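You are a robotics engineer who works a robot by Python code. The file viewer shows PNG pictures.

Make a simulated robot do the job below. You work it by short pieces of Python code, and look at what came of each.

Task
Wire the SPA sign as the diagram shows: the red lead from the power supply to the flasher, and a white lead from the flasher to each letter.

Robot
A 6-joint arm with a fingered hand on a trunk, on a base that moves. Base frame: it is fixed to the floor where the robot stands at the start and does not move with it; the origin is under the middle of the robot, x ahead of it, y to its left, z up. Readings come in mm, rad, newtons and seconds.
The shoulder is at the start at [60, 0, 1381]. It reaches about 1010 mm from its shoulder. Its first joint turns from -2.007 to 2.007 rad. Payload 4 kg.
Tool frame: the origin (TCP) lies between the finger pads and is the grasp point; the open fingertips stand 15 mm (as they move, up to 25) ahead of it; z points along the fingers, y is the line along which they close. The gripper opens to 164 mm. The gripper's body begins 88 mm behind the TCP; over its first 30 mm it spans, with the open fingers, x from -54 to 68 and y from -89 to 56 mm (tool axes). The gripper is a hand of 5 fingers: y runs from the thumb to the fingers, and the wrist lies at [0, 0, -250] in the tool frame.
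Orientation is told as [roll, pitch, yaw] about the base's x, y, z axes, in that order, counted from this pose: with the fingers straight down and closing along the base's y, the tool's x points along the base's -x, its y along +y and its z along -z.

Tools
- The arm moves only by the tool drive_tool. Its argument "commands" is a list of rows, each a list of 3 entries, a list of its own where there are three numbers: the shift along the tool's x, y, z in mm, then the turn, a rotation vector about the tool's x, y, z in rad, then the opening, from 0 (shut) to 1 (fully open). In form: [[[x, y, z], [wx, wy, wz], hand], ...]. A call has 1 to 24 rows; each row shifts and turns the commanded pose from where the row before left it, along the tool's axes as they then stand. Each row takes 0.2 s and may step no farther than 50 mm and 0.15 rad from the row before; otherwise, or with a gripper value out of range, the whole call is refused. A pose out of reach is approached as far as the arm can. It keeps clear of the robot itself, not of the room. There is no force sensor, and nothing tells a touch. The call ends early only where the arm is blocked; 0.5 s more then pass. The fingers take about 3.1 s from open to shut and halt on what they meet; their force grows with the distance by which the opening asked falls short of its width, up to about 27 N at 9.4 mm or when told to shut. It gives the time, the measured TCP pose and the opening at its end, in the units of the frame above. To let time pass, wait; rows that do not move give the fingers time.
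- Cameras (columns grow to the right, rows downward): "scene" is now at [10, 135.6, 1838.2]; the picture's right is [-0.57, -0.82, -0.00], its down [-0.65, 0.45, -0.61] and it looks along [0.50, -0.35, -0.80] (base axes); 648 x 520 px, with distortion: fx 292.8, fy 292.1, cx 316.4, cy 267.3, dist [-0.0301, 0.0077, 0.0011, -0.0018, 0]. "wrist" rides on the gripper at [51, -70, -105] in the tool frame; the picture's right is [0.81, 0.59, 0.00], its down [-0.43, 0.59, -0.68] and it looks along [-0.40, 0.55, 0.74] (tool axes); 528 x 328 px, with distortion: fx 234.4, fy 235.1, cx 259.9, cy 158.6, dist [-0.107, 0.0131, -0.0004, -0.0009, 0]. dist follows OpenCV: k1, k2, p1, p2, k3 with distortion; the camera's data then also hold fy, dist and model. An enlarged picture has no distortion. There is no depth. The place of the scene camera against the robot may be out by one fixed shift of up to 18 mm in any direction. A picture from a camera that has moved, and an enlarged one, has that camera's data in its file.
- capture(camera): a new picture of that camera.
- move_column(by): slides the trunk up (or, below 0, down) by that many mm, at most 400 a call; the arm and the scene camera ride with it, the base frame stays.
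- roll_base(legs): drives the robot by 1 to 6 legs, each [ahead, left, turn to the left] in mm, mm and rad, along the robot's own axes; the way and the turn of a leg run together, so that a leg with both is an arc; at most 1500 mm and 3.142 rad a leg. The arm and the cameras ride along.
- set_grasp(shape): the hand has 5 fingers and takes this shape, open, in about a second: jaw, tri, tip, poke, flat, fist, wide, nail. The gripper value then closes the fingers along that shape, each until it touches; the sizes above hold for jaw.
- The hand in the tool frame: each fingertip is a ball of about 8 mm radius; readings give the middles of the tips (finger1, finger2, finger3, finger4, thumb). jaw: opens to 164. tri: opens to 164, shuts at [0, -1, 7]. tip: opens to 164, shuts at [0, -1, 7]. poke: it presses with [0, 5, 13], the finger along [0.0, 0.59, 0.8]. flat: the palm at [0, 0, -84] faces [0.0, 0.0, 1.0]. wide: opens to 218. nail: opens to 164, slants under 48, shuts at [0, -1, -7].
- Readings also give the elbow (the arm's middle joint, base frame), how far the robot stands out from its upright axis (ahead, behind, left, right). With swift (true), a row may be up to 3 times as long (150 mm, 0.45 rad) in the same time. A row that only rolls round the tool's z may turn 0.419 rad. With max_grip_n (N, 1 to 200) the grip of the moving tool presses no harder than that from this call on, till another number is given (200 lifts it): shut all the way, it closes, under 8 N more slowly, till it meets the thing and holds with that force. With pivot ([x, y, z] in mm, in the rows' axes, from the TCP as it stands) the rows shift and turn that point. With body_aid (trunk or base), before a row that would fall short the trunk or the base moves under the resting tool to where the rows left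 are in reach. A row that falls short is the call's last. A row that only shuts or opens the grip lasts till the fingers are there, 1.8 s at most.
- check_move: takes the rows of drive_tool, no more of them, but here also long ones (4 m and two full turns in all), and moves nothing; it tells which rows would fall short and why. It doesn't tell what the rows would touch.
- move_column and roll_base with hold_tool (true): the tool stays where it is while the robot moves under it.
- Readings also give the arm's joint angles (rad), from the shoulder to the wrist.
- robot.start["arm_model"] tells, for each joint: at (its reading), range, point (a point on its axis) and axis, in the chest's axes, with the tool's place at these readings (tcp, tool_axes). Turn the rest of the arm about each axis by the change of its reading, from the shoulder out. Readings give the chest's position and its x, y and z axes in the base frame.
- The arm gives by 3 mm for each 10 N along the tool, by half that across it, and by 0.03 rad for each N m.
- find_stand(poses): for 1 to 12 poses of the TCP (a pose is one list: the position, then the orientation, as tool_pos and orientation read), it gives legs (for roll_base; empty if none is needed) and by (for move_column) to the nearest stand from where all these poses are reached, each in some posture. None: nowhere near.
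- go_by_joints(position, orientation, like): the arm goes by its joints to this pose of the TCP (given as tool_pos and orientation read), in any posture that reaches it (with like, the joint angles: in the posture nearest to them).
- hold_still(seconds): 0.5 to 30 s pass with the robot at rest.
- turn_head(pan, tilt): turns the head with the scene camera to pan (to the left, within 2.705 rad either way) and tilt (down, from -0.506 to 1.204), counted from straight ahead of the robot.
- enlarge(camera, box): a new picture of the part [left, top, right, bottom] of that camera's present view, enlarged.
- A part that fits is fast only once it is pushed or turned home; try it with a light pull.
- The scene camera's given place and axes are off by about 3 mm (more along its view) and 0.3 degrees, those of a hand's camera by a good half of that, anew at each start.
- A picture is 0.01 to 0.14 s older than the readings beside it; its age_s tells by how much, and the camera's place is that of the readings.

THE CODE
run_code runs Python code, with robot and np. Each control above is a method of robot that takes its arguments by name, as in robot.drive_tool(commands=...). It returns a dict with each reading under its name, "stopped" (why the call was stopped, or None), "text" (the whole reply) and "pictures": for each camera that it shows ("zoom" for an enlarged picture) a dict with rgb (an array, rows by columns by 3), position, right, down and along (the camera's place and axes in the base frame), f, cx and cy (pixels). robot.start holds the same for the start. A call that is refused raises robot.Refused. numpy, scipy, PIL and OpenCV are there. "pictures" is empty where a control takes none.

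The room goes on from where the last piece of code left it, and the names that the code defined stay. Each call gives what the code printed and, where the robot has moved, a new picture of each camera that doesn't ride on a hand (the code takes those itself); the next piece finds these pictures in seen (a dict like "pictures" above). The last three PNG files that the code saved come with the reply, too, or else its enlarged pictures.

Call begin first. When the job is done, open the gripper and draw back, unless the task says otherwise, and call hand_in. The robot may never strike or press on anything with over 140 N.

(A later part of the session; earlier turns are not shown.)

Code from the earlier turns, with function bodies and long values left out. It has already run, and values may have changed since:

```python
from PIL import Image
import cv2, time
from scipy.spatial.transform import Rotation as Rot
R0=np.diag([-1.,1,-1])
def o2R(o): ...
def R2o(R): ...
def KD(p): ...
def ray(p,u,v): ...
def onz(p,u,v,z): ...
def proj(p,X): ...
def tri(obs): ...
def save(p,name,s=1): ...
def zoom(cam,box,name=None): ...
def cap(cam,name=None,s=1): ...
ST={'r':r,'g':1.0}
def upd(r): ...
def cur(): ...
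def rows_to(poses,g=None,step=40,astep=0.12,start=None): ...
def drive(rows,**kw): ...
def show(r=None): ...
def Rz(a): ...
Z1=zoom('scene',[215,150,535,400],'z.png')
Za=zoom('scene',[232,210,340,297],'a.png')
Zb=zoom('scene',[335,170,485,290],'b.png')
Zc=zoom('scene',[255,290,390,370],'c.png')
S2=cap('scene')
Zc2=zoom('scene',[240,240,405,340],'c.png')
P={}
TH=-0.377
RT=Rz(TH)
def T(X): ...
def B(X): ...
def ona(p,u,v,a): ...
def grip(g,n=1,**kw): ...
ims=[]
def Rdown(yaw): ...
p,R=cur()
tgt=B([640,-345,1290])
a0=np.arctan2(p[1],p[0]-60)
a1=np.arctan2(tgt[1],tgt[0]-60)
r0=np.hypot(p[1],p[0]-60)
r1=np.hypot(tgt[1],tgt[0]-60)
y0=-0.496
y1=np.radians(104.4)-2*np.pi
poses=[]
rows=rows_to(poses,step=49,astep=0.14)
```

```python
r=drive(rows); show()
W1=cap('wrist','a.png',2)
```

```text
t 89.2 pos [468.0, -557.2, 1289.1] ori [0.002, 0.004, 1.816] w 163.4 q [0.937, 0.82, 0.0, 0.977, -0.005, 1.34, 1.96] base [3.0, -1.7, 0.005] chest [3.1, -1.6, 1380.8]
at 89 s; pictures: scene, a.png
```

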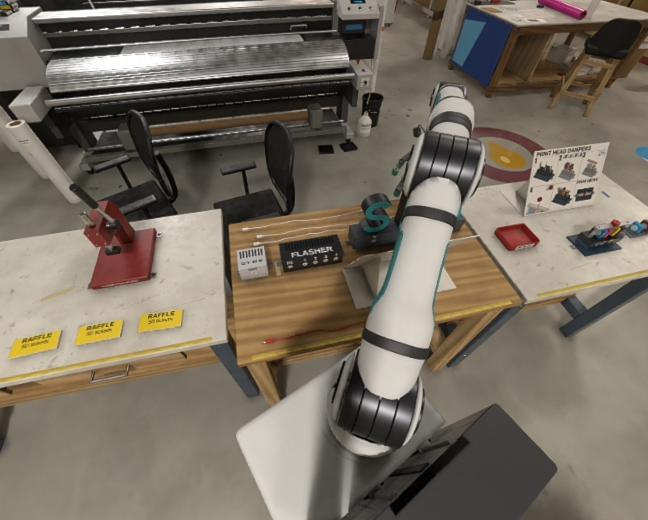

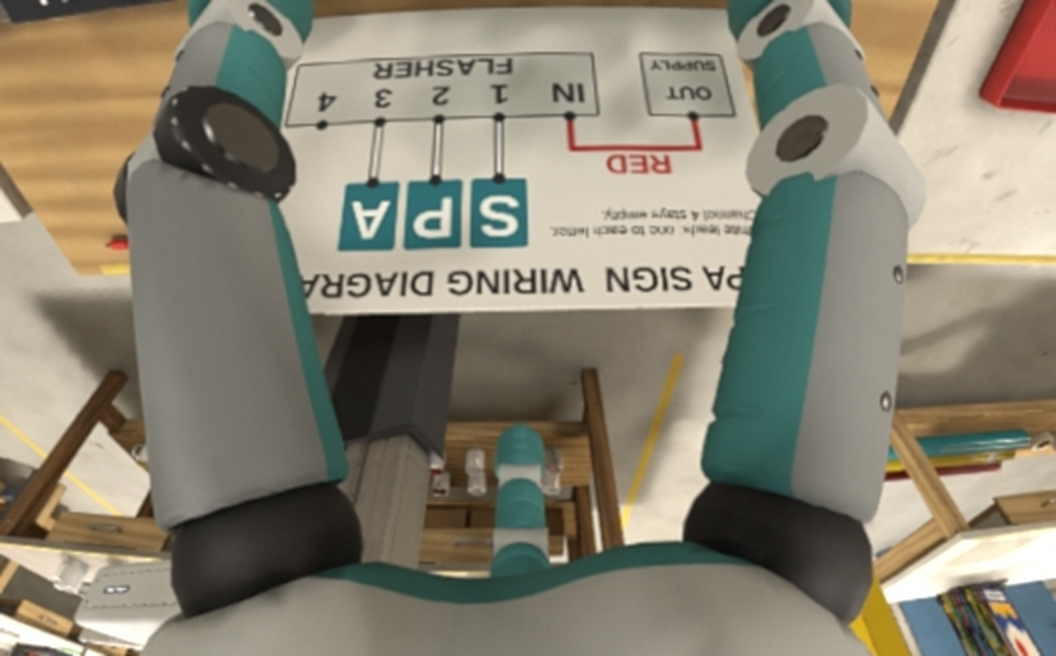

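```python
r=upd(robot.set_grasp(shape='wide'))
z=zoom('wrist',[110,0,420,175])
Image.fromarray(z['rgb'][::-1,::-1]).resize((1056,656),Image.LANCZOS).save('a.png')
r=upd(robot.set_grasp(shape='fist'))
z=cap('wrist')
Image.fromarray(z['rgb'][::-1,::-1]).resize((1056,656),Image.LANCZOS).save('b.png')
```

```text
at 92 s; pictures: scene, a.png, b.png
```

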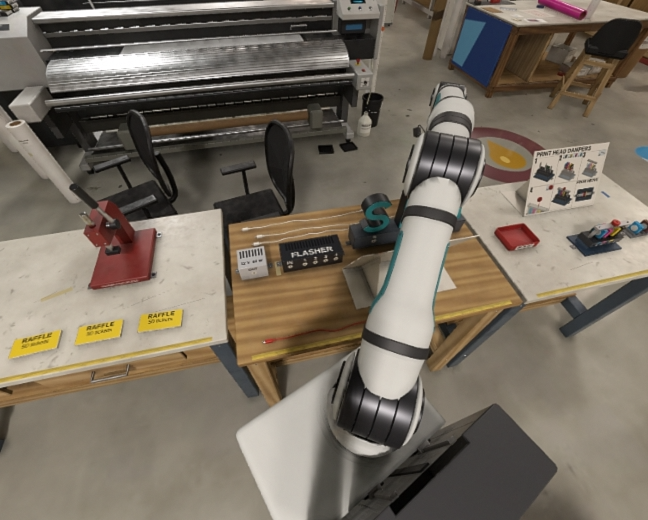

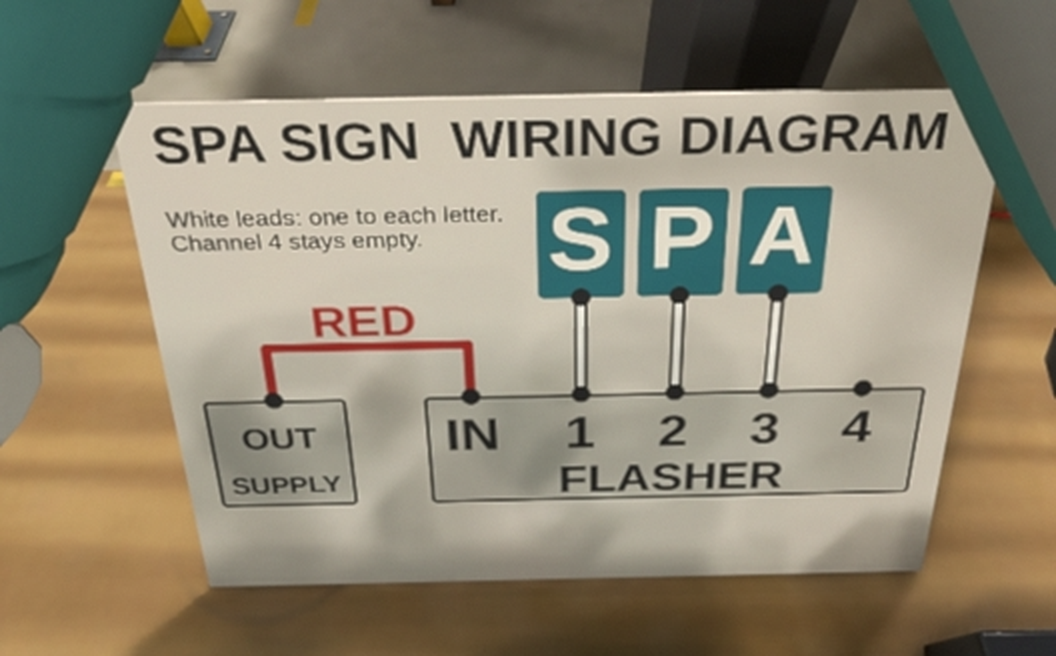

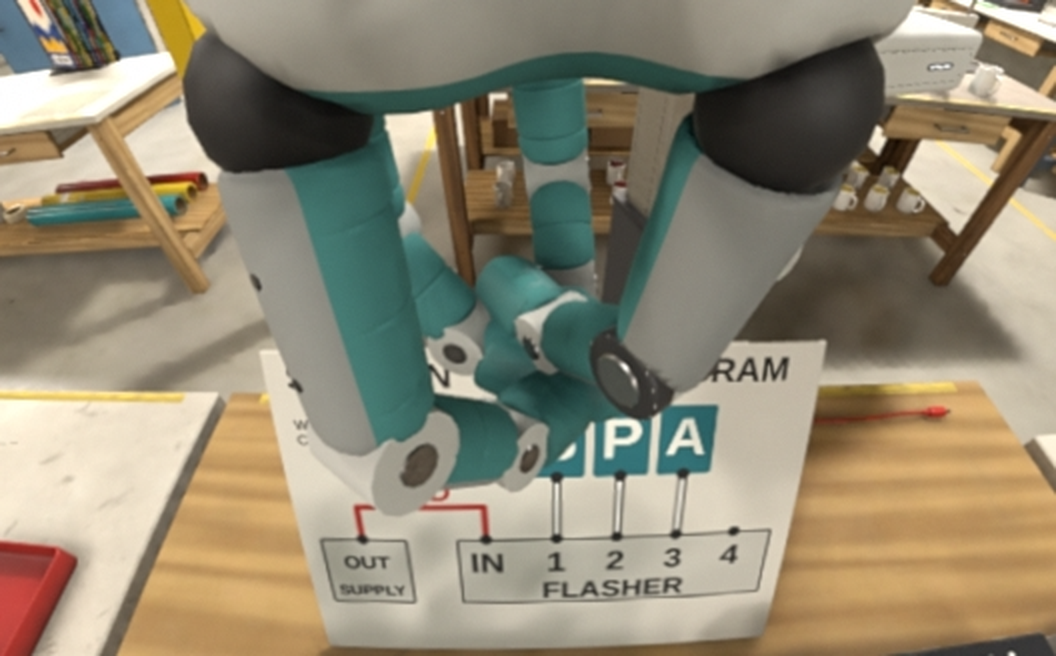

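```python
r=upd(robot.set_grasp(shape='wide'))
r=upd(robot.roll_base(legs=[[0,0,TH-0.005]],hold_tool=True)); show()
def RT_tool(yaw,tilt=0.0,tdir=0.0):
    """yaw: heading (table frame, 0=+a) of tool y; tilt: tool z leans toward heading tdir"""
    R=Rz(yaw-np.pi/2)@R0
    ax=np.array([np.sin(tdir),-np.cos(tdir),0])
    return RT@Rot.from_rotvec(ax*tilt).as_matrix()@R
def curT():
    p,R=cur(); return T(p),RT.T@R
print(curT())
print(RT.T@RT_tool(0,0.3,0))
d=np.radians
def yawT():
    R=curT()[1]; return np.arctan2(R[1,1],R[0,1])
print(np.degrees(yawT()))
y0=yawT(); y1=d(36)
if y1<y0: y1+=2*np.pi
poses=[(B([640+130*t,-345+45*t,1290]),RT_tool(y0+(y1-y0)*t)) for t in np.linspace(0,1,5)[1:]]
print(robot.check_move(commands=rows_to(poses,step=500,astep=1))['text'])
```

```text
t 96.6 pos [470.1, -553.1, 1289.5] ori [0.001, 0.0, 1.822] w 216.4 q [0.532, 0.761, 0.0, 1.077, -0.002, 1.302, 1.981] base [2.1, -2.0, -0.372] chest [3.6, -1.1, 1380.8]
(array([ 640.701, -341.198, 1289.5  ]), array([[ 0.588, -0.809, -0.001],
       [-0.809, -0.588, -0.001],
       [ 0.   ,  0.001, -1.   ]]))
[[-0.     0.955  0.296]
 [ 1.     0.     0.   ]
 [-0.     0.296 -0.955]]
-144.00658085073198
would fall short: row 2, 3, 4 (row 2: joint 5 at its end (1 is at the shoulder); short by 7.0 mm and 0.14 rad; no clear posture reaches the last pose from here; it does with the base 100.0 mm ahead and 0.0 to the left; it does with the tool turned by [-0.262, -0.454, 0.0] rad about the base axes; with body_aid the robot looks for a place from which the rows are in reach)
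fingertips at the last pose, as now bent (base frame): [[542.0, -465.0, 1301.0], [680.0, -473.0, 1301.0], [713.0, -607.0, 1301.0], [596.0, -683.0, 1301.0], [491.0, -593.0, 1303.0]]
at 97 s; pictures: scene
```

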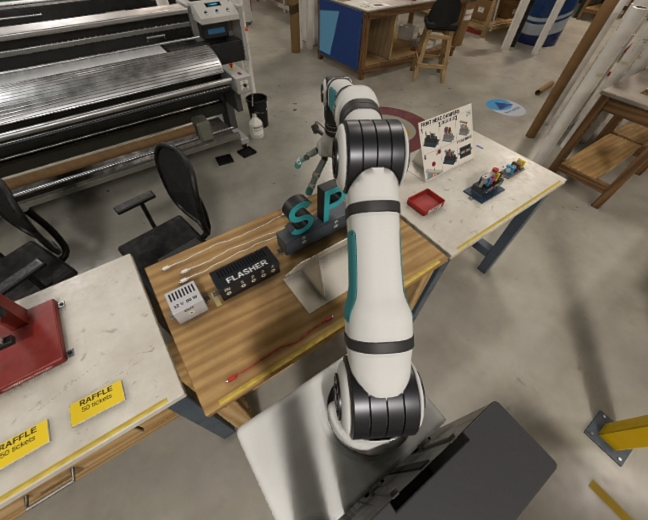

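```python
def go(poses,g=None,step=40,astep=0.12,check=True,**kw):
    poses=[(B(q[0]),)+tuple(q[1:]) for q in poses]
    if check:
        t=robot.check_move(commands=rows_to(poses,g=g,step=2000,astep=1.5)[:24])['text']
        if not t.startswith('every row is in reach'):
            print(t); raise RuntimeError('unreachable')
    return drive(rows_to(poses,g=g,step=step,astep=astep),**kw)
def showT():
    p,R=curT(); r=ST['r']
    print('T',p,'z',R[:,2],'yaw %.1f'%np.degrees(yawT()),'w',r['gripper_width'],'q',r['joint angles'],'t',r['clock'])
go([([880,-250,1270],RT_tool(d(-144),d(40),0))]); showT()
W2=cap('wrist','a.png',2)
```

```text
T [ 878.775 -253.066 1269.4  ] z [ 0.642 -0.002 -0.767] yaw -136.6 w 216.4 q [0.368, 0.939, 0.0, 0.965, 0.41, 0.609, 1.885] t 99.0
at 99 s; pictures: scene, a.png
```

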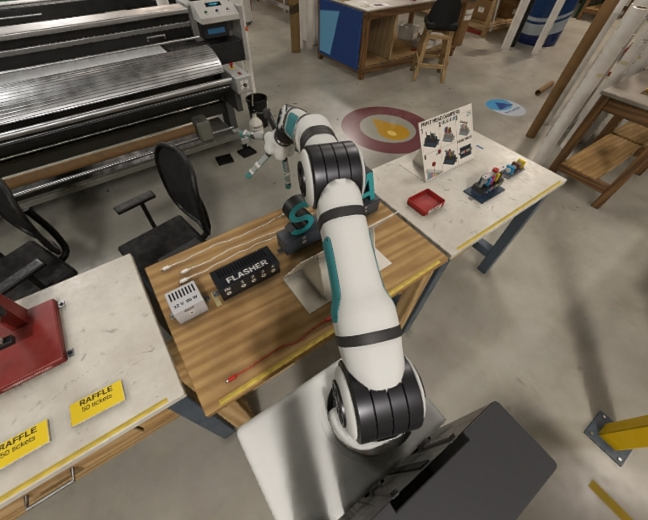

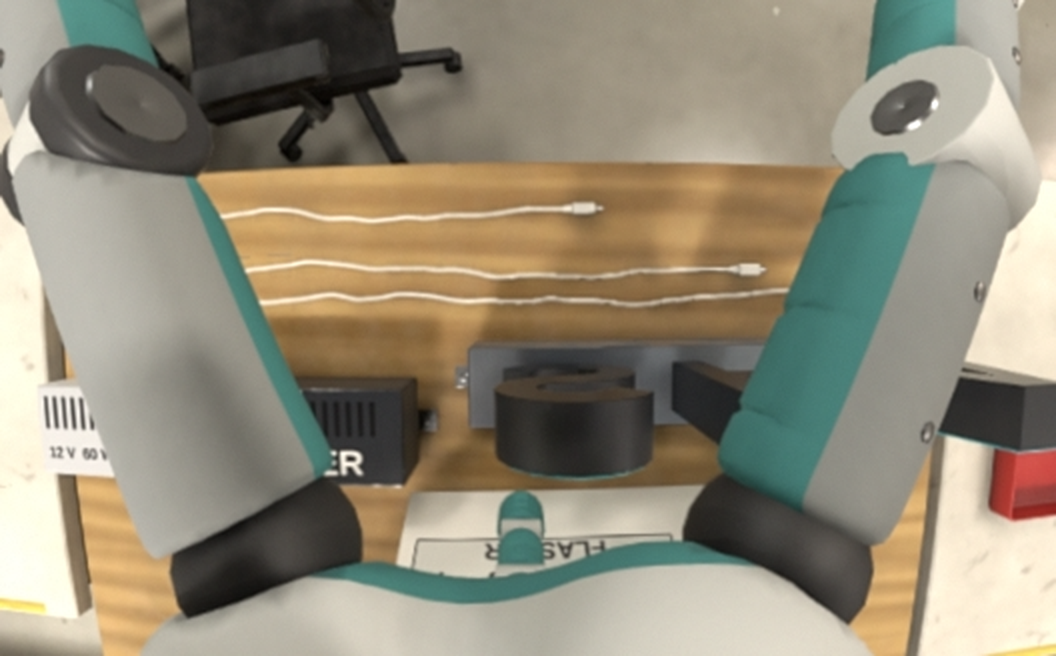

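```python
print(T(onz(W2,603/2,208/2,875)),T(onz(W2,766/2,269/2,875)))
go([([870,-440,1290],RT_tool(d(-144),d(42),0))]); showT()
W3=cap('wrist','a.png',2)
```

```text
[ 974.088 -347.152  875.   ] [ 906.393 -539.338  875.   ]
would fall short: row 1 (row 1: the arm is stretched; short by 46.0 mm and 0.017 rad; no clear posture reaches the last pose from here; it does with the base 100.0 mm ahead and 0.0 to the left; it does with the tool turned by [-0.401, -0.175, -0.279] rad about the base axes; with body_aid the robot looks for a place from which the rows are in reach)
fingertips at the last pose, as now bent (base frame): [[681.0, -815.0, 1362.0], [574.0, -820.0, 1274.0], [560.0, -694.0, 1220.0], [658.0, -611.0, 1274.0], [731.0, -687.0, 1364.0]]
Traceback (most recent call last):
  File "code16", line 3, in <module>
    go([([870,-440,1290],RT_tool(d(-144),d(42),0))]); showT()
    ~~^^^^^^^^^^^^^^^^^^^^^^^^^^^^^^^^^^^^^^^^^^^^^^
  File "code15", line 7, in go
    print(t); raise RuntimeError('unreachable')
              ^^^^^^^^^^^^^^^^^^^^^^^^^^^^^^^^^
RuntimeError: unreachable
at 99 s; pictures: scene
```

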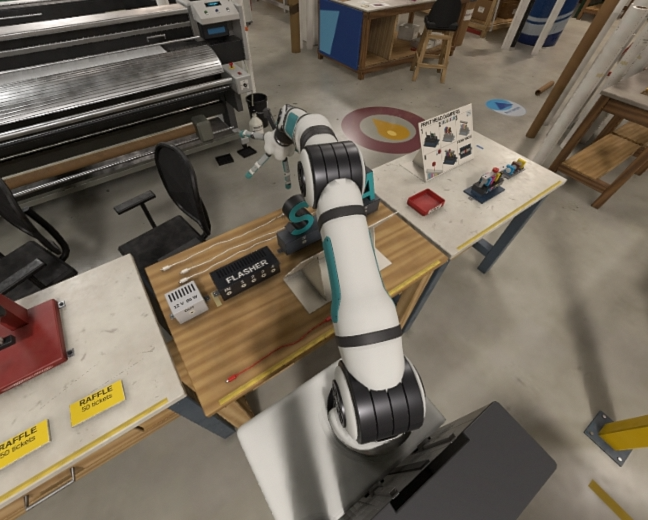

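```python
Rv=RT@Rot.from_rotvec([-0.45,0,0]).as_matrix()@RT.T@RT_tool(d(-144),d(42),0)
go([([880,-420,1290],Rv)]); showT()
W3=cap('wrist','a.png',2)
```

```text
T [ 881.105 -420.034 1291.4  ] z [ 0.67  -0.325 -0.667] yaw -128.2 w 216.4 q [0.478, 1.084, 0.0, 0.712, 0.049, 0.503, 1.826] t 101.1
at 101 s; pictures: scene, a.png
```

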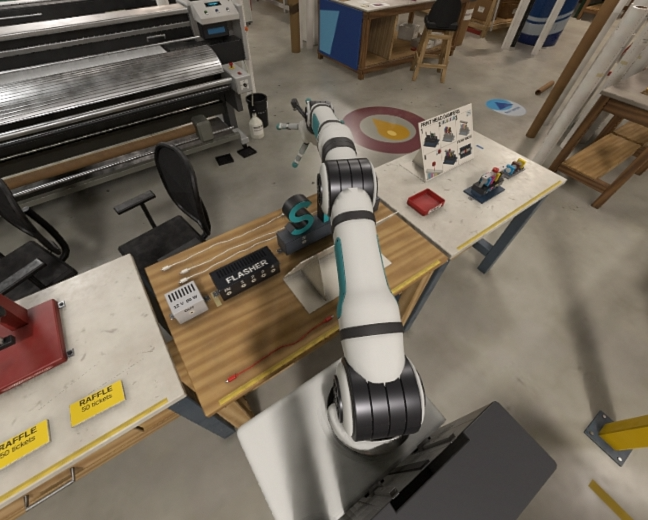

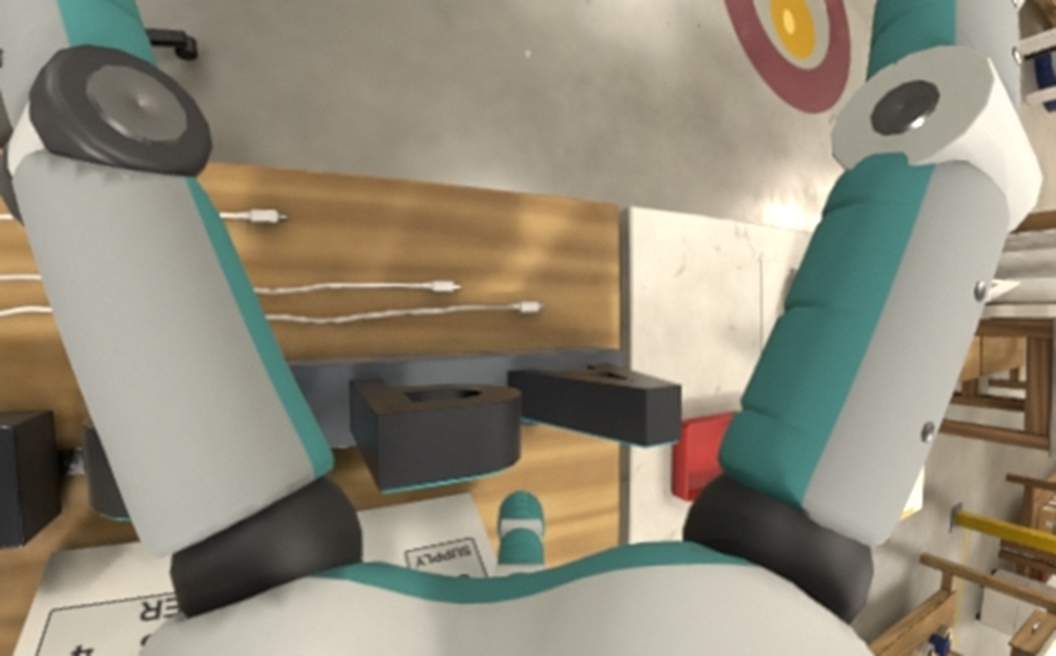

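```python
print(T(onz(W3,541/2,307/2,875)))
X,e=tri([(Zc,104,434),(Zc2,118,481)]);print(T(X),e)
X,e=tri([(Zc,98,417),(Zc2,113,461)]);print(T(X),e)
print('leg foot',T(onz(S2,405/1.5,596/1.5,0)))
go([([700,-300,1300],RT_tool(d(-144),d(20),0)),([450,-300,1300],RT_tool(d(-144),0,0))]); showT()
W4=cap('wrist','a.png',2)
go([([330,-400,1300],RT_tool(d(-144),0,0))]); showT()
W5=cap('wrist','b.png',2)
```

```text
[ 884.656 -651.096  875.   ]
[568.052 230.606 141.157] [0.3, 0.3]
[565.555 229.59  208.079] [0.8, 0.8]
leg foot [365.422 275.542   0.   ]
T [ 449.079 -299.19  1301.2  ] z [ 0.003 -0.003 -1.   ] yaw -143.9 w 216.4 q [0.658, 0.225, 0.0, 1.859, 0.002, 1.051, 1.852] t 104.3
T [ 330.751 -400.463 1300.1  ] z [-0.004  0.005 -1.   ] yaw -143.9 w 216.4 q [0.976, 0.216, 0.0, 1.873, -0.002, 1.058, 1.536] t 106.1
at 106 s; pictures: scene, a.png, b.png
```

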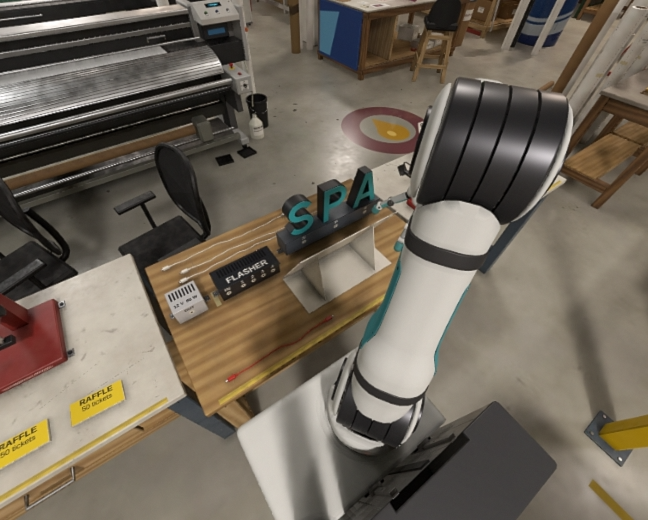

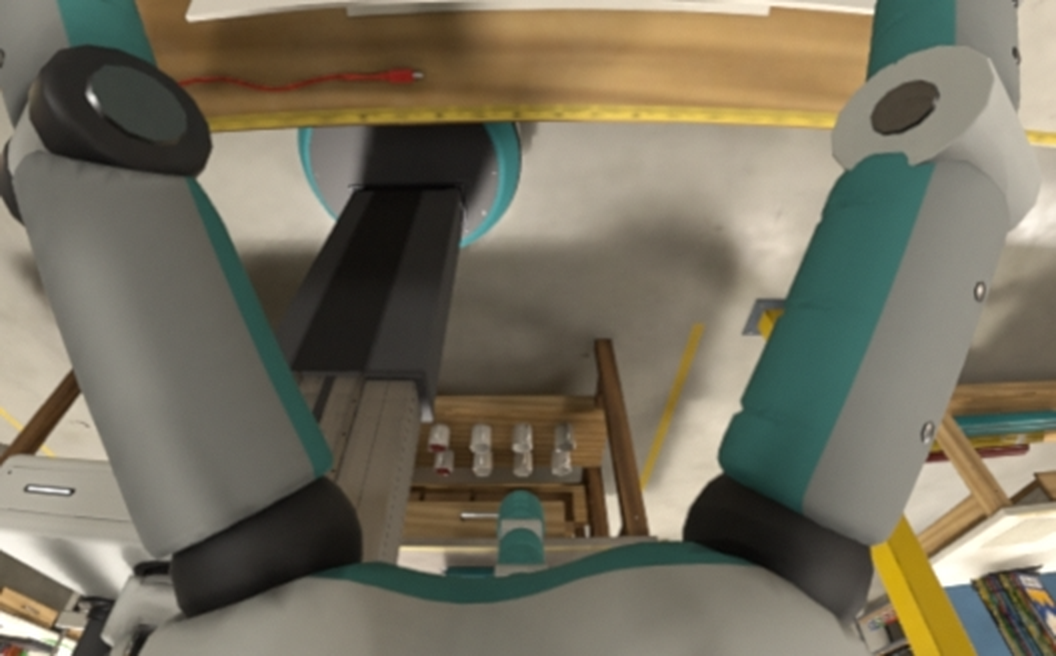

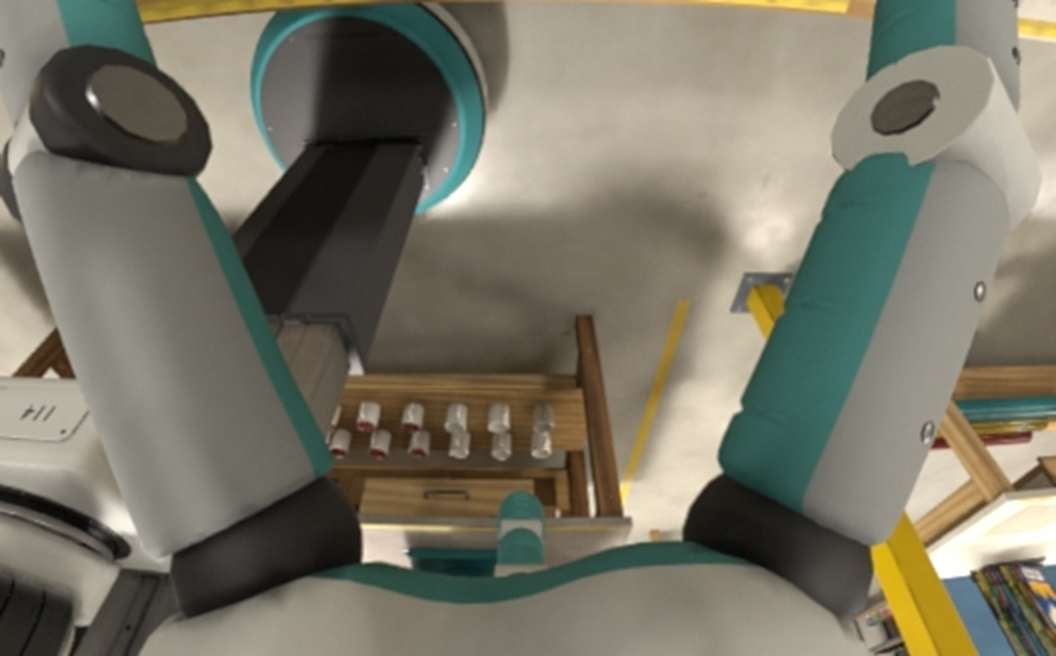

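```python
r=upd(robot.set_grasp(shape='jaw')); ST['g']=1.0
ps=[([330+150*t,-400+300*t,1300],RT_tool(d(-144)+d(144)*t)) for t in (0.25,0.5,0.75,1)]
go(ps,g=0.075); showT()
go([([560,160,1330],RT_tool(0,d(65),d(70)))]); showT()
r=upd(robot.turn_head(pan=0.0,tilt=0.85))
S=cap('scene'); p,R=cur()
u,v=proj(S,p-R[:,2]*70)[0]
Zh=zoom('scene',[u-75,v-60,u+75,v+60],'a.png')
print(ST['r']['fingertips'])
```

```text
T [ 480.237  -98.636 1299.3  ] z [ 0.001 -0.003 -1.   ] yaw -0.1 w 11.7 q [0.232, 0.077, 0.0, 2.047, -0.002, 1.014, -0.23] t 112.3
T [ 559.874  158.757 1328.8  ] z [ 0.312  0.85  -0.424] yaw -11.4 w 11.7 q [0.131, 0.26, 0.0, 2.159, 1.421, 1.108, -1.114] t 115.4
[[13.9, -4.6, 5.5], [7.3, 10.6, 6.7], [-7.7, 11.4, 6.7], [-13.1, -4.4, 6.8], [-0.3, -14.3, 7.9]]
at 117 s; pictures: scene, a.png
```

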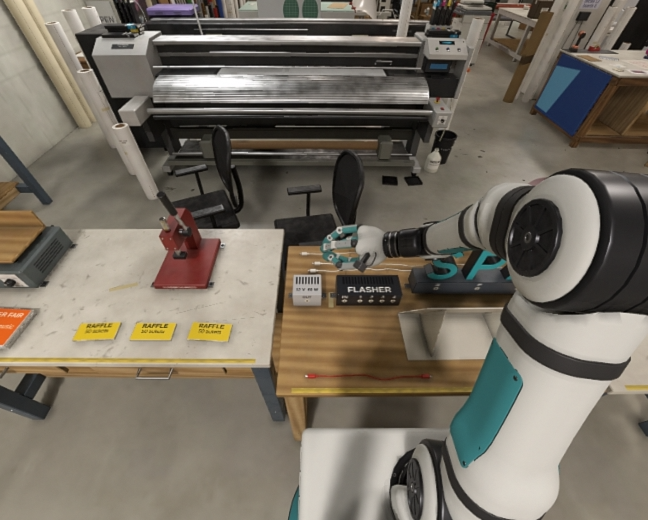

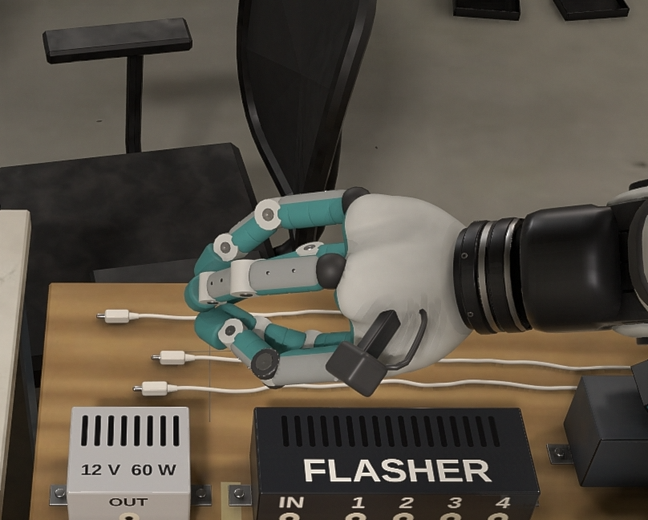

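```python
go([([480,-50,1250],RT_tool(0))],g=0.5); showT()
r=upd(robot.roll_base(legs=[[0,250,0]],hold_tool=True)); show(); showT()
print(T(r['chest position']))
r=upd(robot.turn_head(pan=-0.2,tilt=1.0))
S3=cap('scene')
```

```text
T [ 479.597  -53.287 1247.   ] z [ 0.003  0.001 -1.   ] yaw -0.1 w 81.2 q [0.129, 0.131, 0.0, 2.129, 0.002, 0.88, -0.127] t 119.4
t 125.3 pos [428.6, -223.0, 1247.3] ori [0.002, 0.002, -1.94] w 81.2 q [0.63, 0.363, 0.0, 1.813, 0.002, 0.963, -0.63] base [90.5, 234.9, -0.375] chest [92.3, 233.2, 1379.9]
T [ 480.594  -49.558 1247.3  ] z [ 0.002  0.002 -1.   ] yaw 0.4 w 81.2 q [0.63, 0.363, 0.0, 1.813, 0.002, 0.963, -0.63] t 125.3
[  -0.031  250.802 1379.9  ]
at 126 s; pictures: scene
```

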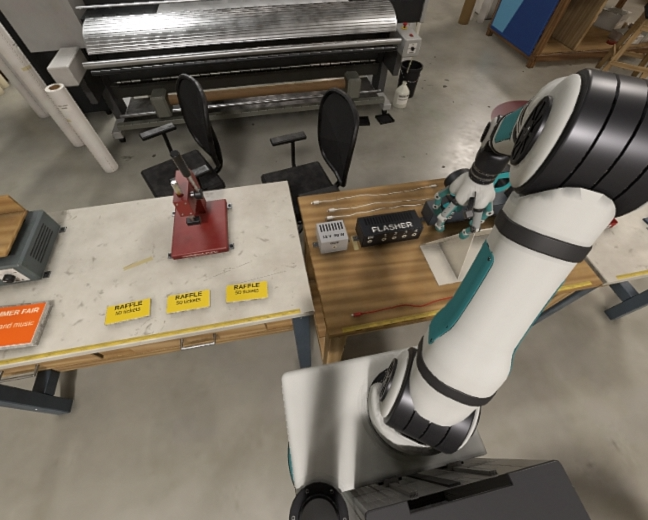

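```python
go([([560,60,1200],RT_tool(d(18))),([600,200,1000],RT_tool(d(36)))],g=1.0); showT()
Wa=cap('wrist','a.png',2)
def zoom_at(cam,X,half,name=None,base=None):
    p=base or cap(cam)
    u,v=proj(p,B(X))[0]
    H,W=p['rgb'].shape[:2]
    hw=half; hh=half*H/W
    u=min(max(u,hw),W-hw); v=min(max(v,hh),H-hh)
    return zoom(cam,[round(u-hw),round(v-hh),round(u+hw),round(v+hh)],name)
Zo1=zoom_at('wrist',[684,220,904],44,'b.png')
go([([600,60,1000],RT_tool(d(36)))],g=1.0); showT()
Wb=cap('wrist','c.png',2)
```

```text
T [600.712 202.03  998.2  ] z [-0.006 -0.003 -1.   ] yaw 35.6 w 163.8 q [0.099, 0.885, 0.0, 1.705, -0.005, 0.555, -0.712] t 129.1
T [599.873  58.007 999.9  ] z [ 0.003 -0.    -1.   ] yaw 36.3 w 163.8 q [0.353, 0.93, 0.0, 1.595, 0.002, 0.613, -0.979] t 130.9
at 131 s; pictures: scene, a.png, b.png, c.png
```

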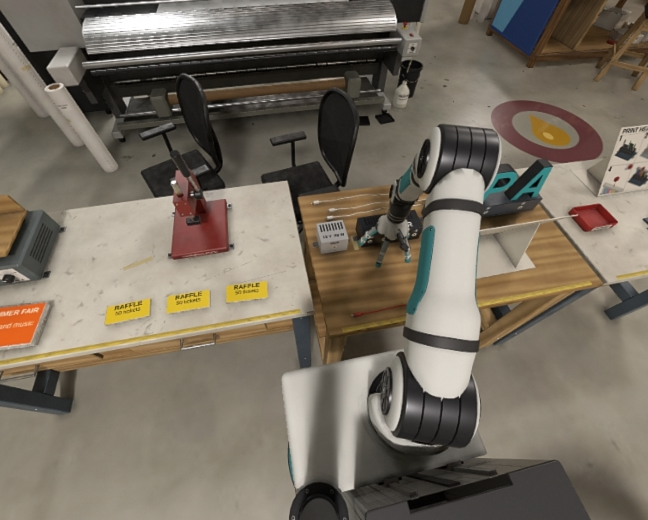

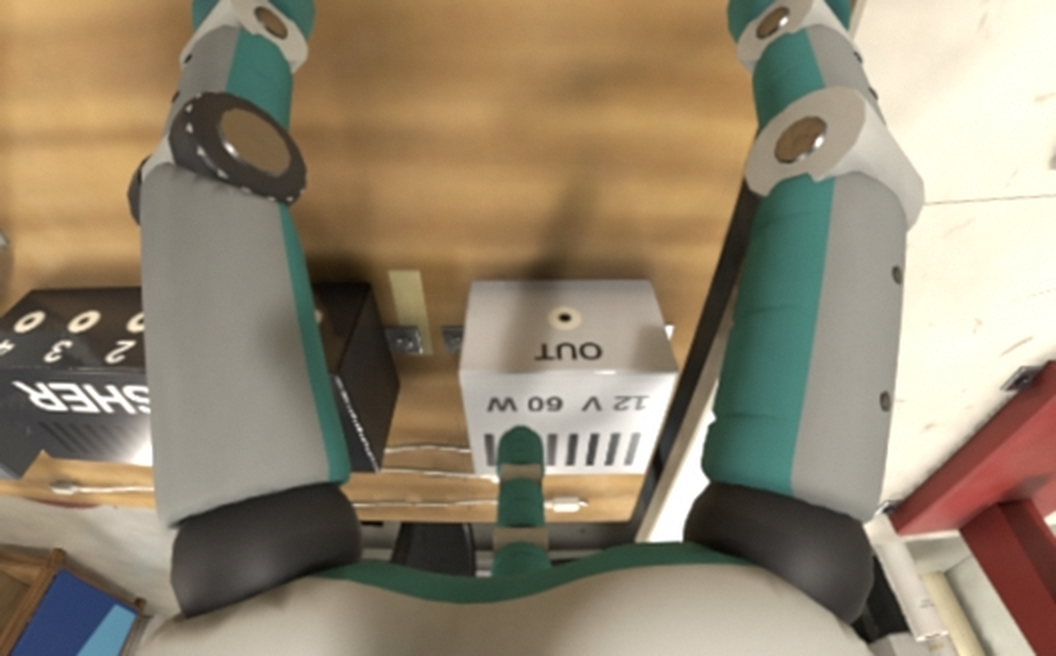

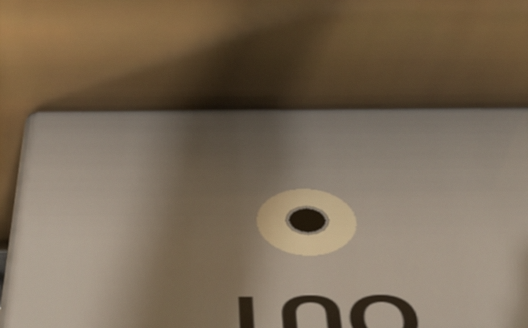

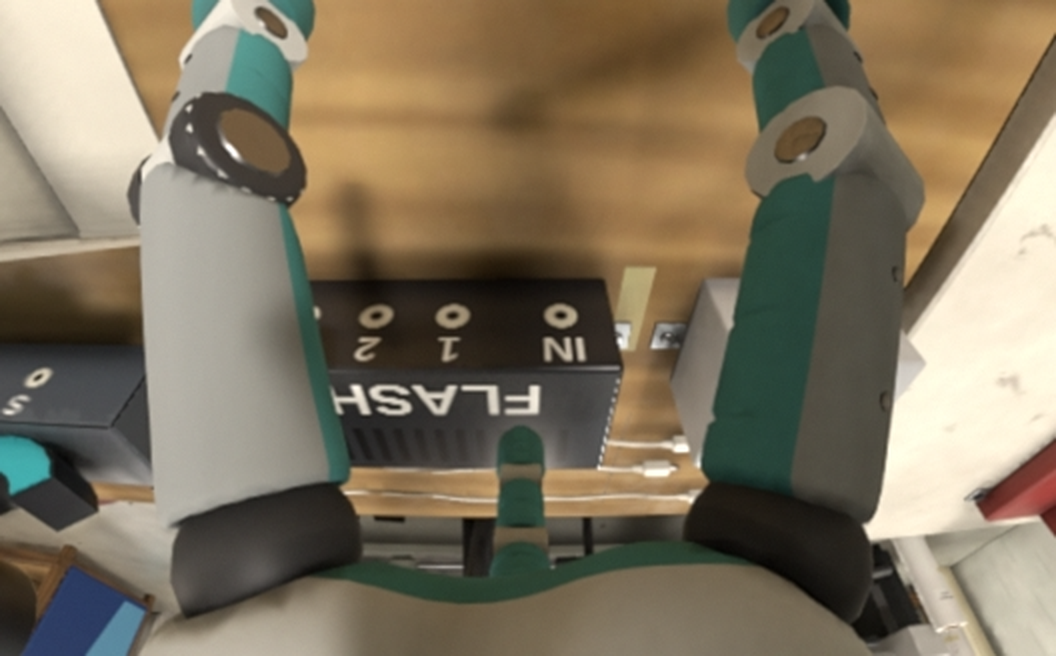

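```python
SOCK={'OUT':[684,220.6,904],'IN':[683.5,75.3,904],'1':[683,15.4,904],'2':[683,-27.8,904],'3':[683.4,-70.8,904],'4':[683.5,-114.2,904],'S':[743,-299,904],'P':[743,-468,904],'A':[743,-637,904]}
def rectify(p,X,half=16,res=10,n=(1,0,0)):
    # view of the plane a=const round X; columns -> -b, rows -> -z
    s=np.arange(-half*res,half*res+1)/res
    bb,zz=np.meshgrid(-s,-s)
    pts=np.stack([np.full(bb.size,X[0]),X[1]+bb.ravel(),X[2]+zz.ravel()],1)@RT.T
    uv=proj(p,pts).reshape(bb.shape+(2,)).astype(np.float32)
    return cv2.remap(p['rgb'],uv[...,0],uv[...,1],cv2.INTER_CUBIC)
def find_hole(p,X,half=16,res=10):
    im=rectify(p,X,half,res); g=cv2.GaussianBlur(im.astype(np.float32).mean(2),(0,0),1.5)
    yy,xx=np.mgrid[-70:71,-70:71]/res; rr=np.hypot(xx,yy)
    t=np.clip((rr-3.6)*2,-1,1).astype(np.float32)
    m=cv2.matchTemplate(g,t,cv2.TM_CCOEFF_NORMED)
    _,sc,_,loc=cv2.minMaxLoc(m)
    cx,cy=loc[0]+70,loc[1]+70
    Y=np.array([X[0],X[1]-(cx/res-half),X[2]-(cy/res-half)])
    return Y,sc,im,proj(p,B(Y))[0]
OBS=[]
def observe(names,minsc=0.85):
    base=cap('wrist'); out=[]
    for k in names:
        u,v=proj(base,B(SOCK[k]))[0]
        if not(20<u<508 and 15<v<270): continue
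        z=zoom_at('wrist',SOCK[k],44,base=base)
        Y,sc,im,uv=find_hole(z,SOCK[k])
        if sc>minsc:
            OBS.append((k,{kk:vv for kk,vv in z.items() if kk!='rgb'},uv,cur())); print(' ',k,Y,round(sc,2)); out.append(im)
    return out
ims=[]
views=[([600,60,1000],36,0),([600,-10,1000],36,0),([610,20,975],0,0),([620,100,1000],70,0),([620,130,975],36,10),([600,200,1000],36,0),([620,250,975],0,0),([640,180,1050],80,15),([600,140,1100],36,15),([620,0,1060],36,20)]
for X,y,t in views:
    go([(X,RT_tool(d(y),d(t),0))],g=1.0); robot.hold_still(seconds=0.5); ST['r']=upd(robot.hold_still(seconds=0.5)); showT()
    ims+=observe(['OUT','IN','1','2','3','4'])
n=len(ims); ims+= [ims[0]*0]*((-n)%8)
Image.fromarray(np.vstack([np.hstack(ims[i:i+8]) for i in range(0,len(ims),8)])).reduce(2).save('a.png')
```

```text
T [ 599.586   60.904 1002.1  ] z [ 0.004  0.    -1.   ] yaw 36.3 w 163.8 q [0.349, 0.929, 0.0, 1.6, 0.002, 0.609, -0.976] t 132.4
T [601.731 -10.522 998.3  ] z [-0.002  0.002 -1.   ] yaw 35.8 w 163.8 q [0.463, 0.995, 0.0, 1.47, 0.003, 0.677, -1.082] t 134.4
T [608.934  20.724 975.9  ] z [-0.001 -0.002 -1.   ] yaw -0.2 w 163.8 q [0.407, 1.03, 0.0, 1.475, 0.0, 0.637, -0.394] t 137.0
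T [ 619.86   102.058 1001.   ] z [ 0.     0.003 -1.   ] yaw 69.9 w 163.8 q [0.272, 0.944, 0.0, 1.567, 0.007, 0.628, -1.491] t 140.7
T [619.117 128.652 976.8  ] z [ 0.173 -0.002 -0.985] yaw 36.6 w 163.8 q [0.243, 0.929, 0.0, 1.724, 0.127, 0.319, -0.984] t 143.3
T [600.517 199.264 997.4  ] z [ 0.     0.003 -1.   ] yaw 36.1 w 163.8 q [0.108, 0.885, 0.0, 1.71, 0.007, 0.541, -0.737] t 145.2
T [618.971 250.99  976.9  ] z [-0.001 -0.003 -1.   ] yaw -0.1 w 163.8 q [0.01, 0.962, 0.0, 1.625, -0.002, 0.553, 0.0] t 148.5
T [ 640.721  178.399 1048.   ] z [ 0.258  0.003 -0.966] yaw 80.3 w 163.8 q [0.154, 0.754, 0.0, 1.82, 0.134, 0.307, -1.662] t 152.3
T [ 599.546  139.51  1100.2  ] z [ 0.263 -0.001 -0.965] yaw 37.0 w 163.8 q [0.244, 0.581, 0.0, 1.962, 0.185, 0.344, -1.028] t 155.1
T [ 618.391    0.914 1058.6  ] z [ 0.338 -0.003 -0.941] yaw 37.8 w 163.8 q [0.496, 0.768, 0.0, 1.772, 0.508, 0.33, -1.578] t 158.0
Traceback (most recent call last):
  File "code22", line 35, in <module>
    n=len(ims); ims+= [ims[0]*0]*((-n)%8)
                       ~~~^^^
IndexError: list index out of range
at 158 s; pictures: scene, 234_zoom.png, 235_zoom.png, 236_zoom.png
```

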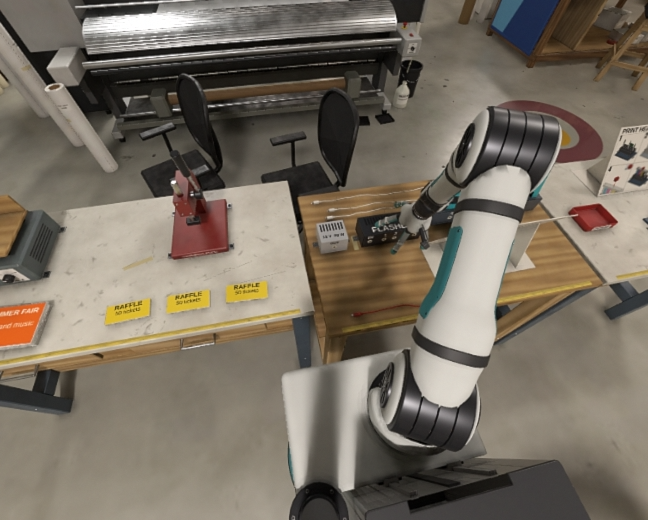

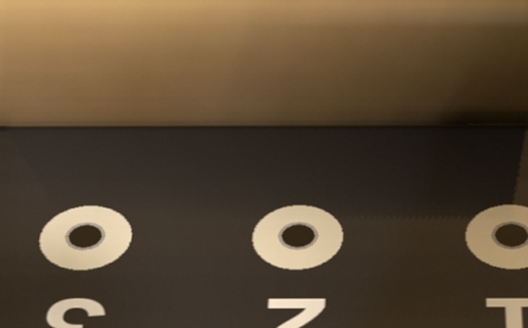

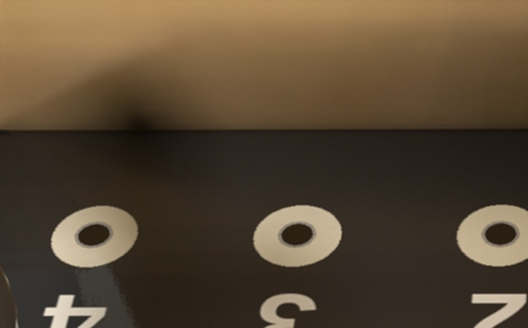

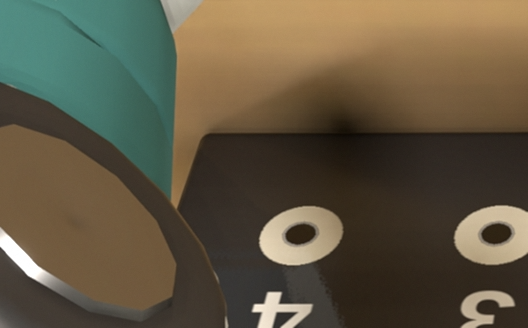

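```python
Wc=cap('wrist','a.png',2)
X,e=tri([(Wa,388.5/2,270/2),(Wb,624/2,266.5/2)]);print('tape',T(X),e)
X,e=tri([(Wa,420/2,270/2),(Wb,656/2,266.5/2)]);print('tape',T(X),e)
X,e=tri([(Wa,472/2,281/2),(Wb,705/2,278/2)]);print('psu br',T(X),e)
X,e=tri([(Wa,370/2,283/2),(Wb,605/2,280/2)]);print('fl bl',T(X),e)
X,e=tri([(Wa,79/2,322/2),(Wb,375/2,317/2)]);print('2?',T(X),e)
```

```text
tape [684.415 123.127 875.799] [0.3, 0.3]
tape [683.689 142.803 876.713] [0.1, 0.1]
psu br [689.241 174.271 880.533] [0.1, 0.1]
fl bl [690.755 111.464 880.818] [0.6, 0.6]
2? [650.028  -3.718 959.477] [0.2, 0.2]
at 158 s; pictures: a.png
```

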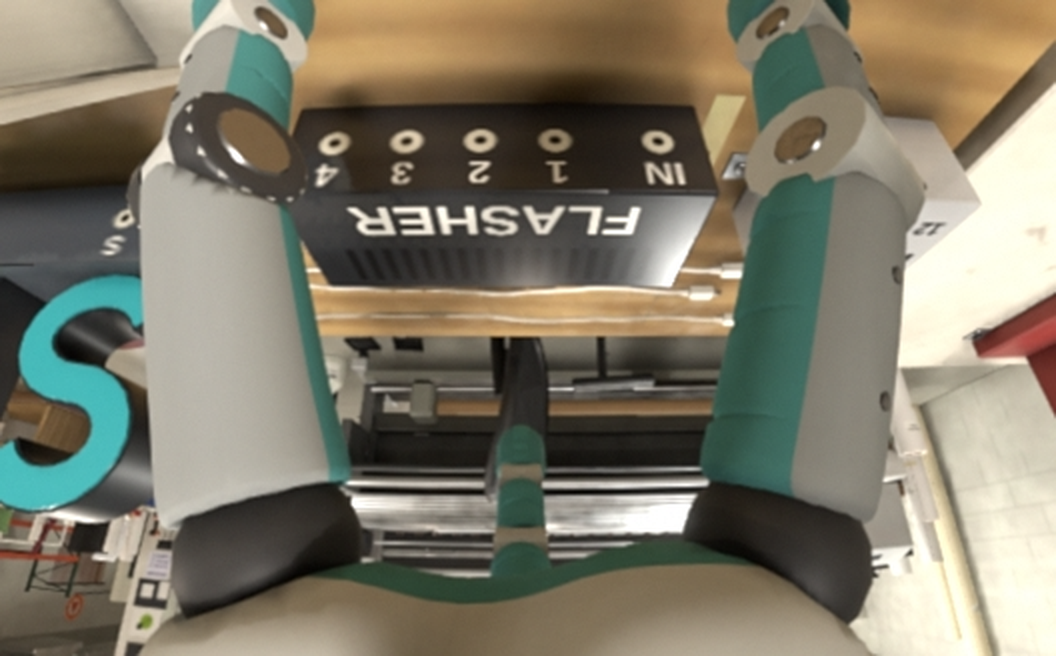

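```python
for k in SOCK: SOCK[k]=np.array(SOCK[k])+[4,8,11]
def settle(s=0.5): return upd(robot.hold_still(seconds=s))
ims=[]
for X,y,t in views[::-1]:
    X=np.array(X)+[0,10,12]
    go([(X,RT_tool(d(y),d(t),0))],g=1.0); settle(); showT()
    ims+=observe(['OUT','IN','1','2','3','4'])
n=len(ims); ims+= [ims[0]*0]*((-n)%8)
Image.fromarray(np.vstack([np.hstack(ims[i:i+8]) for i in range(0,len(ims),8)])).reduce(2).save('a.png')
```

```text
T [ 620.8     10.042 1072.8  ] z [ 0.347  0.001 -0.938] yaw 37.3 w 163.8 q [0.482, 0.738, 0.0, 1.789, 0.508, 0.337, -1.552] t 159.2
  IN [687.5  79.8 917.1] 0.92
  1 [687.   20.2 918.4] 0.94
  2 [687.  -22.1 918.8] 0.92
  3 [687.4 -64.6 918.9] 0.93
  4 [ 687.5 -106.8  919.1] 0.89
T [ 599.7    151.617 1112.1  ] z [ 0.255 -0.001 -0.967] yaw 37.1 w 163.8 q [0.218, 0.553, 0.0, 1.967, 0.147, 0.372, -0.97] t 161.5
  OUT [688.  226.5 915.6] 0.98
  IN [687.5  82.  918. ] 0.9
  1 [687.   23.1 919.3] 0.92
T [ 642.987  188.976 1062.8  ] z [ 0.261 -0.002 -0.965] yaw 80.1 w 163.8 q [0.133, 0.721, 0.0, 1.833, 0.103, 0.328, -1.611] t 163.8
  OUT [688.  228.7 915.1] 0.98
T [616.756 260.115 987.9  ] z [-0.002  0.002 -1.   ] yaw 0.5 w 163.8 q [-0.005, 0.932, 0.0, 1.644, 0.005, 0.564, 0.0] t 167.2
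  OUT [688.  224.4 912.1] 0.97
  IN [687.5  80.8 914.4] 0.92
T [ 599.776  210.371 1011.7  ] z [ 0.004  0.    -1.   ] yaw 35.7 w 163.8 q [0.087, 0.85, 0.0, 1.731, 0.002, 0.555, -0.705] t 169.3
  OUT [688.  227.6 916.1] 0.96
  3 [687.4 -59.  919. ] 0.92
T [620.616 137.635 986.8  ] z [ 0.17   0.001 -0.985] yaw 36.6 w 163.8 q [0.225, 0.899, 0.0, 1.74, 0.113, 0.335, -0.951] t 170.7
  OUT [688.  228.4 914.8] 0.99
  IN [687.5  83.2 916.4] 0.92
  4 [ 687.5 -102.5  917.7] 0.9
T [ 620.467  111.118 1012.3  ] z [ 0.001  0.003 -1.   ] yaw 69.9 w 163.8 q [0.257, 0.916, 0.0, 1.587, 0.005, 0.635, -1.473] t 172.9
  OUT [688.  230.5 912.9] 0.99
  IN [687.5  83.1 915.3] 0.92
  3 [687.4 -61.9 916.9] 0.93
T [609.451  30.286 985.3  ] z [-0.002  0.004 -1.   ] yaw 0.2 w 163.8 q [0.394, 1.002, 0.0, 1.497, 0.007, 0.642, -0.394] t 175.9
  IN [687.5  80.2 915.2] 0.9
  1 [687.   21.  916.5] 0.93
  3 [687.4 -63.8 916.8] 0.89
  4 [ 687.5 -105.9  917.1] 0.9
T [ 599.392    0.275 1012.9  ] z [-0.    -0.001 -1.   ] yaw 35.7 w 163.8 q [0.445, 0.951, 0.0, 1.51, -0.002, 0.677, -1.059] t 178.1
  IN [687.5  81.2 918.6] 0.92
  1 [687.   21.9 919.6] 0.92
  2 [687.  -20.2 920. ] 0.9
  3 [687.4 -62.4 919.9] 0.92
  4 [ 687.5 -104.2  920.1] 0.85
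T [ 598.429   69.803 1012.7  ] z [-0.002 -0.002 -1.   ] yaw 35.9 w 163.8 q [0.333, 0.901, 0.0, 1.62, -0.003, 0.62, -0.948] t 179.5
  IN [687.5  82.8 917.1] 0.92
  1 [687.   23.5 918.2] 0.93
  2 [687.  -18.7 918.6] 0.86
at 179 s; pictures: scene, a.png
```

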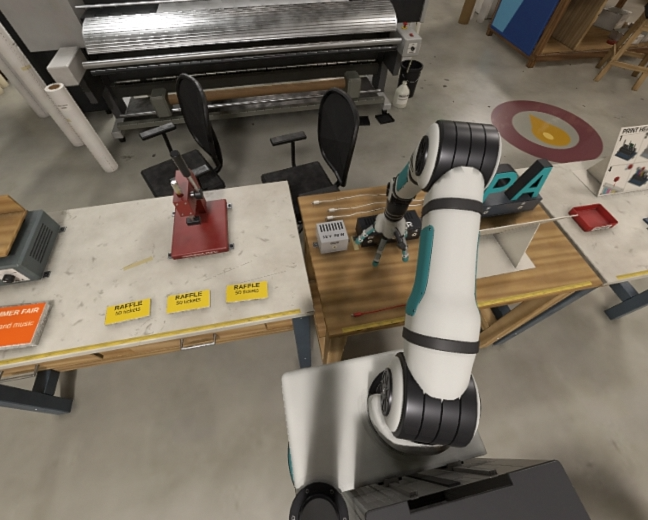

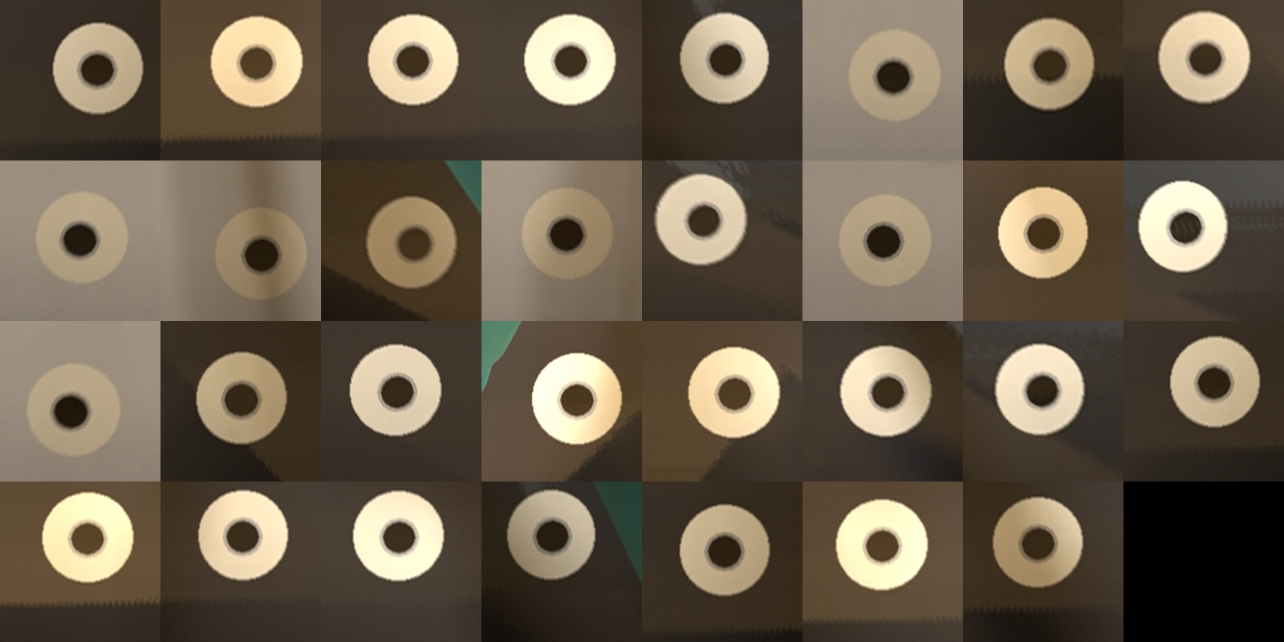

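```python
from scipy.optimize import least_squares
def corr(p,x):
    C=np.array([p['right'],p['down'],p['along']]).T
    q=dict(p); q['position']=np.array(p['position'])+C@x[:3]
    C2=C@Rot.from_rotvec(x[3:6]).as_matrix()
    q['right'],q['down'],q['along']=C2.T
    return q
def BA(OBS,verbose=True):
    ks=sorted({o[0] for o in OBS}); vs=sorted({tuple(np.round(o[1]['position'],1)) for o in OBS})
    def res(x):
        out=[x[:3]/1.7,x[3:6]/0.003]
        V=x[6+3*len(ks):].reshape(-1,6)
        out+=[(V[:,:3]/0.5).ravel(),(V[:,3:]/0.002).ravel()]
        for k,p,uv,_ in OBS:
            i=ks.index(k); j=vs.index(tuple(np.round(p['position'],1)))
            q=corr(p,x[:6]+V[j]); X=B(x[6+3*i:9+3*i])
            out.append((proj(q,X)[0]-uv)/1.5)
        return np.concatenate(out)
    x0=np.concatenate([np.zeros(6)]+[SOCK[k] for k in ks]+[np.zeros(6*len(vs))])
    s=least_squares(res,x0,x_scale='jac')
    sd=np.sqrt(np.diag(np.linalg.inv(s.jac.T@s.jac)))
    if verbose:
        print('cam',s.x[:3],s.x[3:6]*1000,'sd',sd[:3],sd[3:6]*1000,'rms',np.sqrt(np.mean(s.fun**2)))
        for i,k in enumerate(ks): print(k,s.x[6+3*i:9+3*i],sd[6+3*i:9+3*i])
        print(s.x[6+3*len(ks):].reshape(-1,6)*[1,1,1,1000,1000,1000])
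    return s.x[:6],{k:s.x[6+3*i:9+3*i] for i,k in enumerate(ks)}
CX,SK=BA(OBS)
```

```text
cam [-0.275 -1.072 -1.637] [1.477 1.783 0.86 ] sd [0.76  1.013 1.072] [2.225 2.362 1.992] rms 0.4027440280533746
1 [687.754  21.931 914.522] [1.035 0.729 1.739]
2 [687.853 -21.1   914.764] [1.541 0.834 2.116]
3 [688.141 -64.256 914.782] [1.154 0.922 1.708]
4 [ 688.494 -107.143  914.692] [1.285 1.095 1.844]
IN [687.108  82.138 914.746] [0.777 0.688 1.549]
OUT [685.009 227.356 915.908] [0.682 0.697 1.551]
[[ 0.48   0.071 -0.025 -0.253  1.908  1.539]
 [-0.279 -0.568 -0.058  2.447 -1.238 -0.348]
 [-0.411 -0.136  0.001  0.584 -1.784 -0.061]
 [ 0.159 -0.002 -0.107  0.224  0.861  0.168]
 [ 0.242  0.077 -0.367 -0.44   0.753  0.15 ]
 [-0.278  0.275  0.345 -1.321 -0.307 -0.804]
 [-0.343  0.095  0.086 -0.382 -1.148  0.027]
 [-0.183 -0.339 -0.     1.44  -0.77  -0.595]
 [ 0.267  0.    -0.024  0.034  1.165  0.382]
 [ 0.321  0.433  0.008 -1.677  1.353 -0.076]]
at 179 s; pictures: none, as the robot has not moved
```

```python
SOCK.update(SK)
def wz(X,half=44,name=None):
    return corr(zoom_at('wrist',X,half,name),CX)
def wc(name=None,s=2): return corr(cap('wrist',name,s),CX)
go([([470,200,1000],RT_tool(d(60))),([430,200,930],RT_tool(d(90)))],g=0.8); settle(); showT()
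Wr=wc('a.png')
Zr1=wz([407,207,885],60,'b.png')
go([([410,207,930],RT_tool(d(36)))],g=0.8); settle(); showT()
Zr2=wz([407,207,885],60,'c.png')
```

```text
T [431.185 200.73  929.   ] z [ 0.004 -0.003 -1.   ] yaw 90.1 w 129.4 q [0.148, 0.871, 0.0, 2.173, -0.031, 0.093, -1.679] t 182.4
T [409.778 206.989 929.7  ] z [-0.001 -0.001 -1.   ] yaw 36.4 w 129.4 q [0.138, 0.857, 0.0, 2.229, -0.014, 0.054, -0.75] t 184.9
at 185 s; pictures: scene, a.png, b.png, c.png
```

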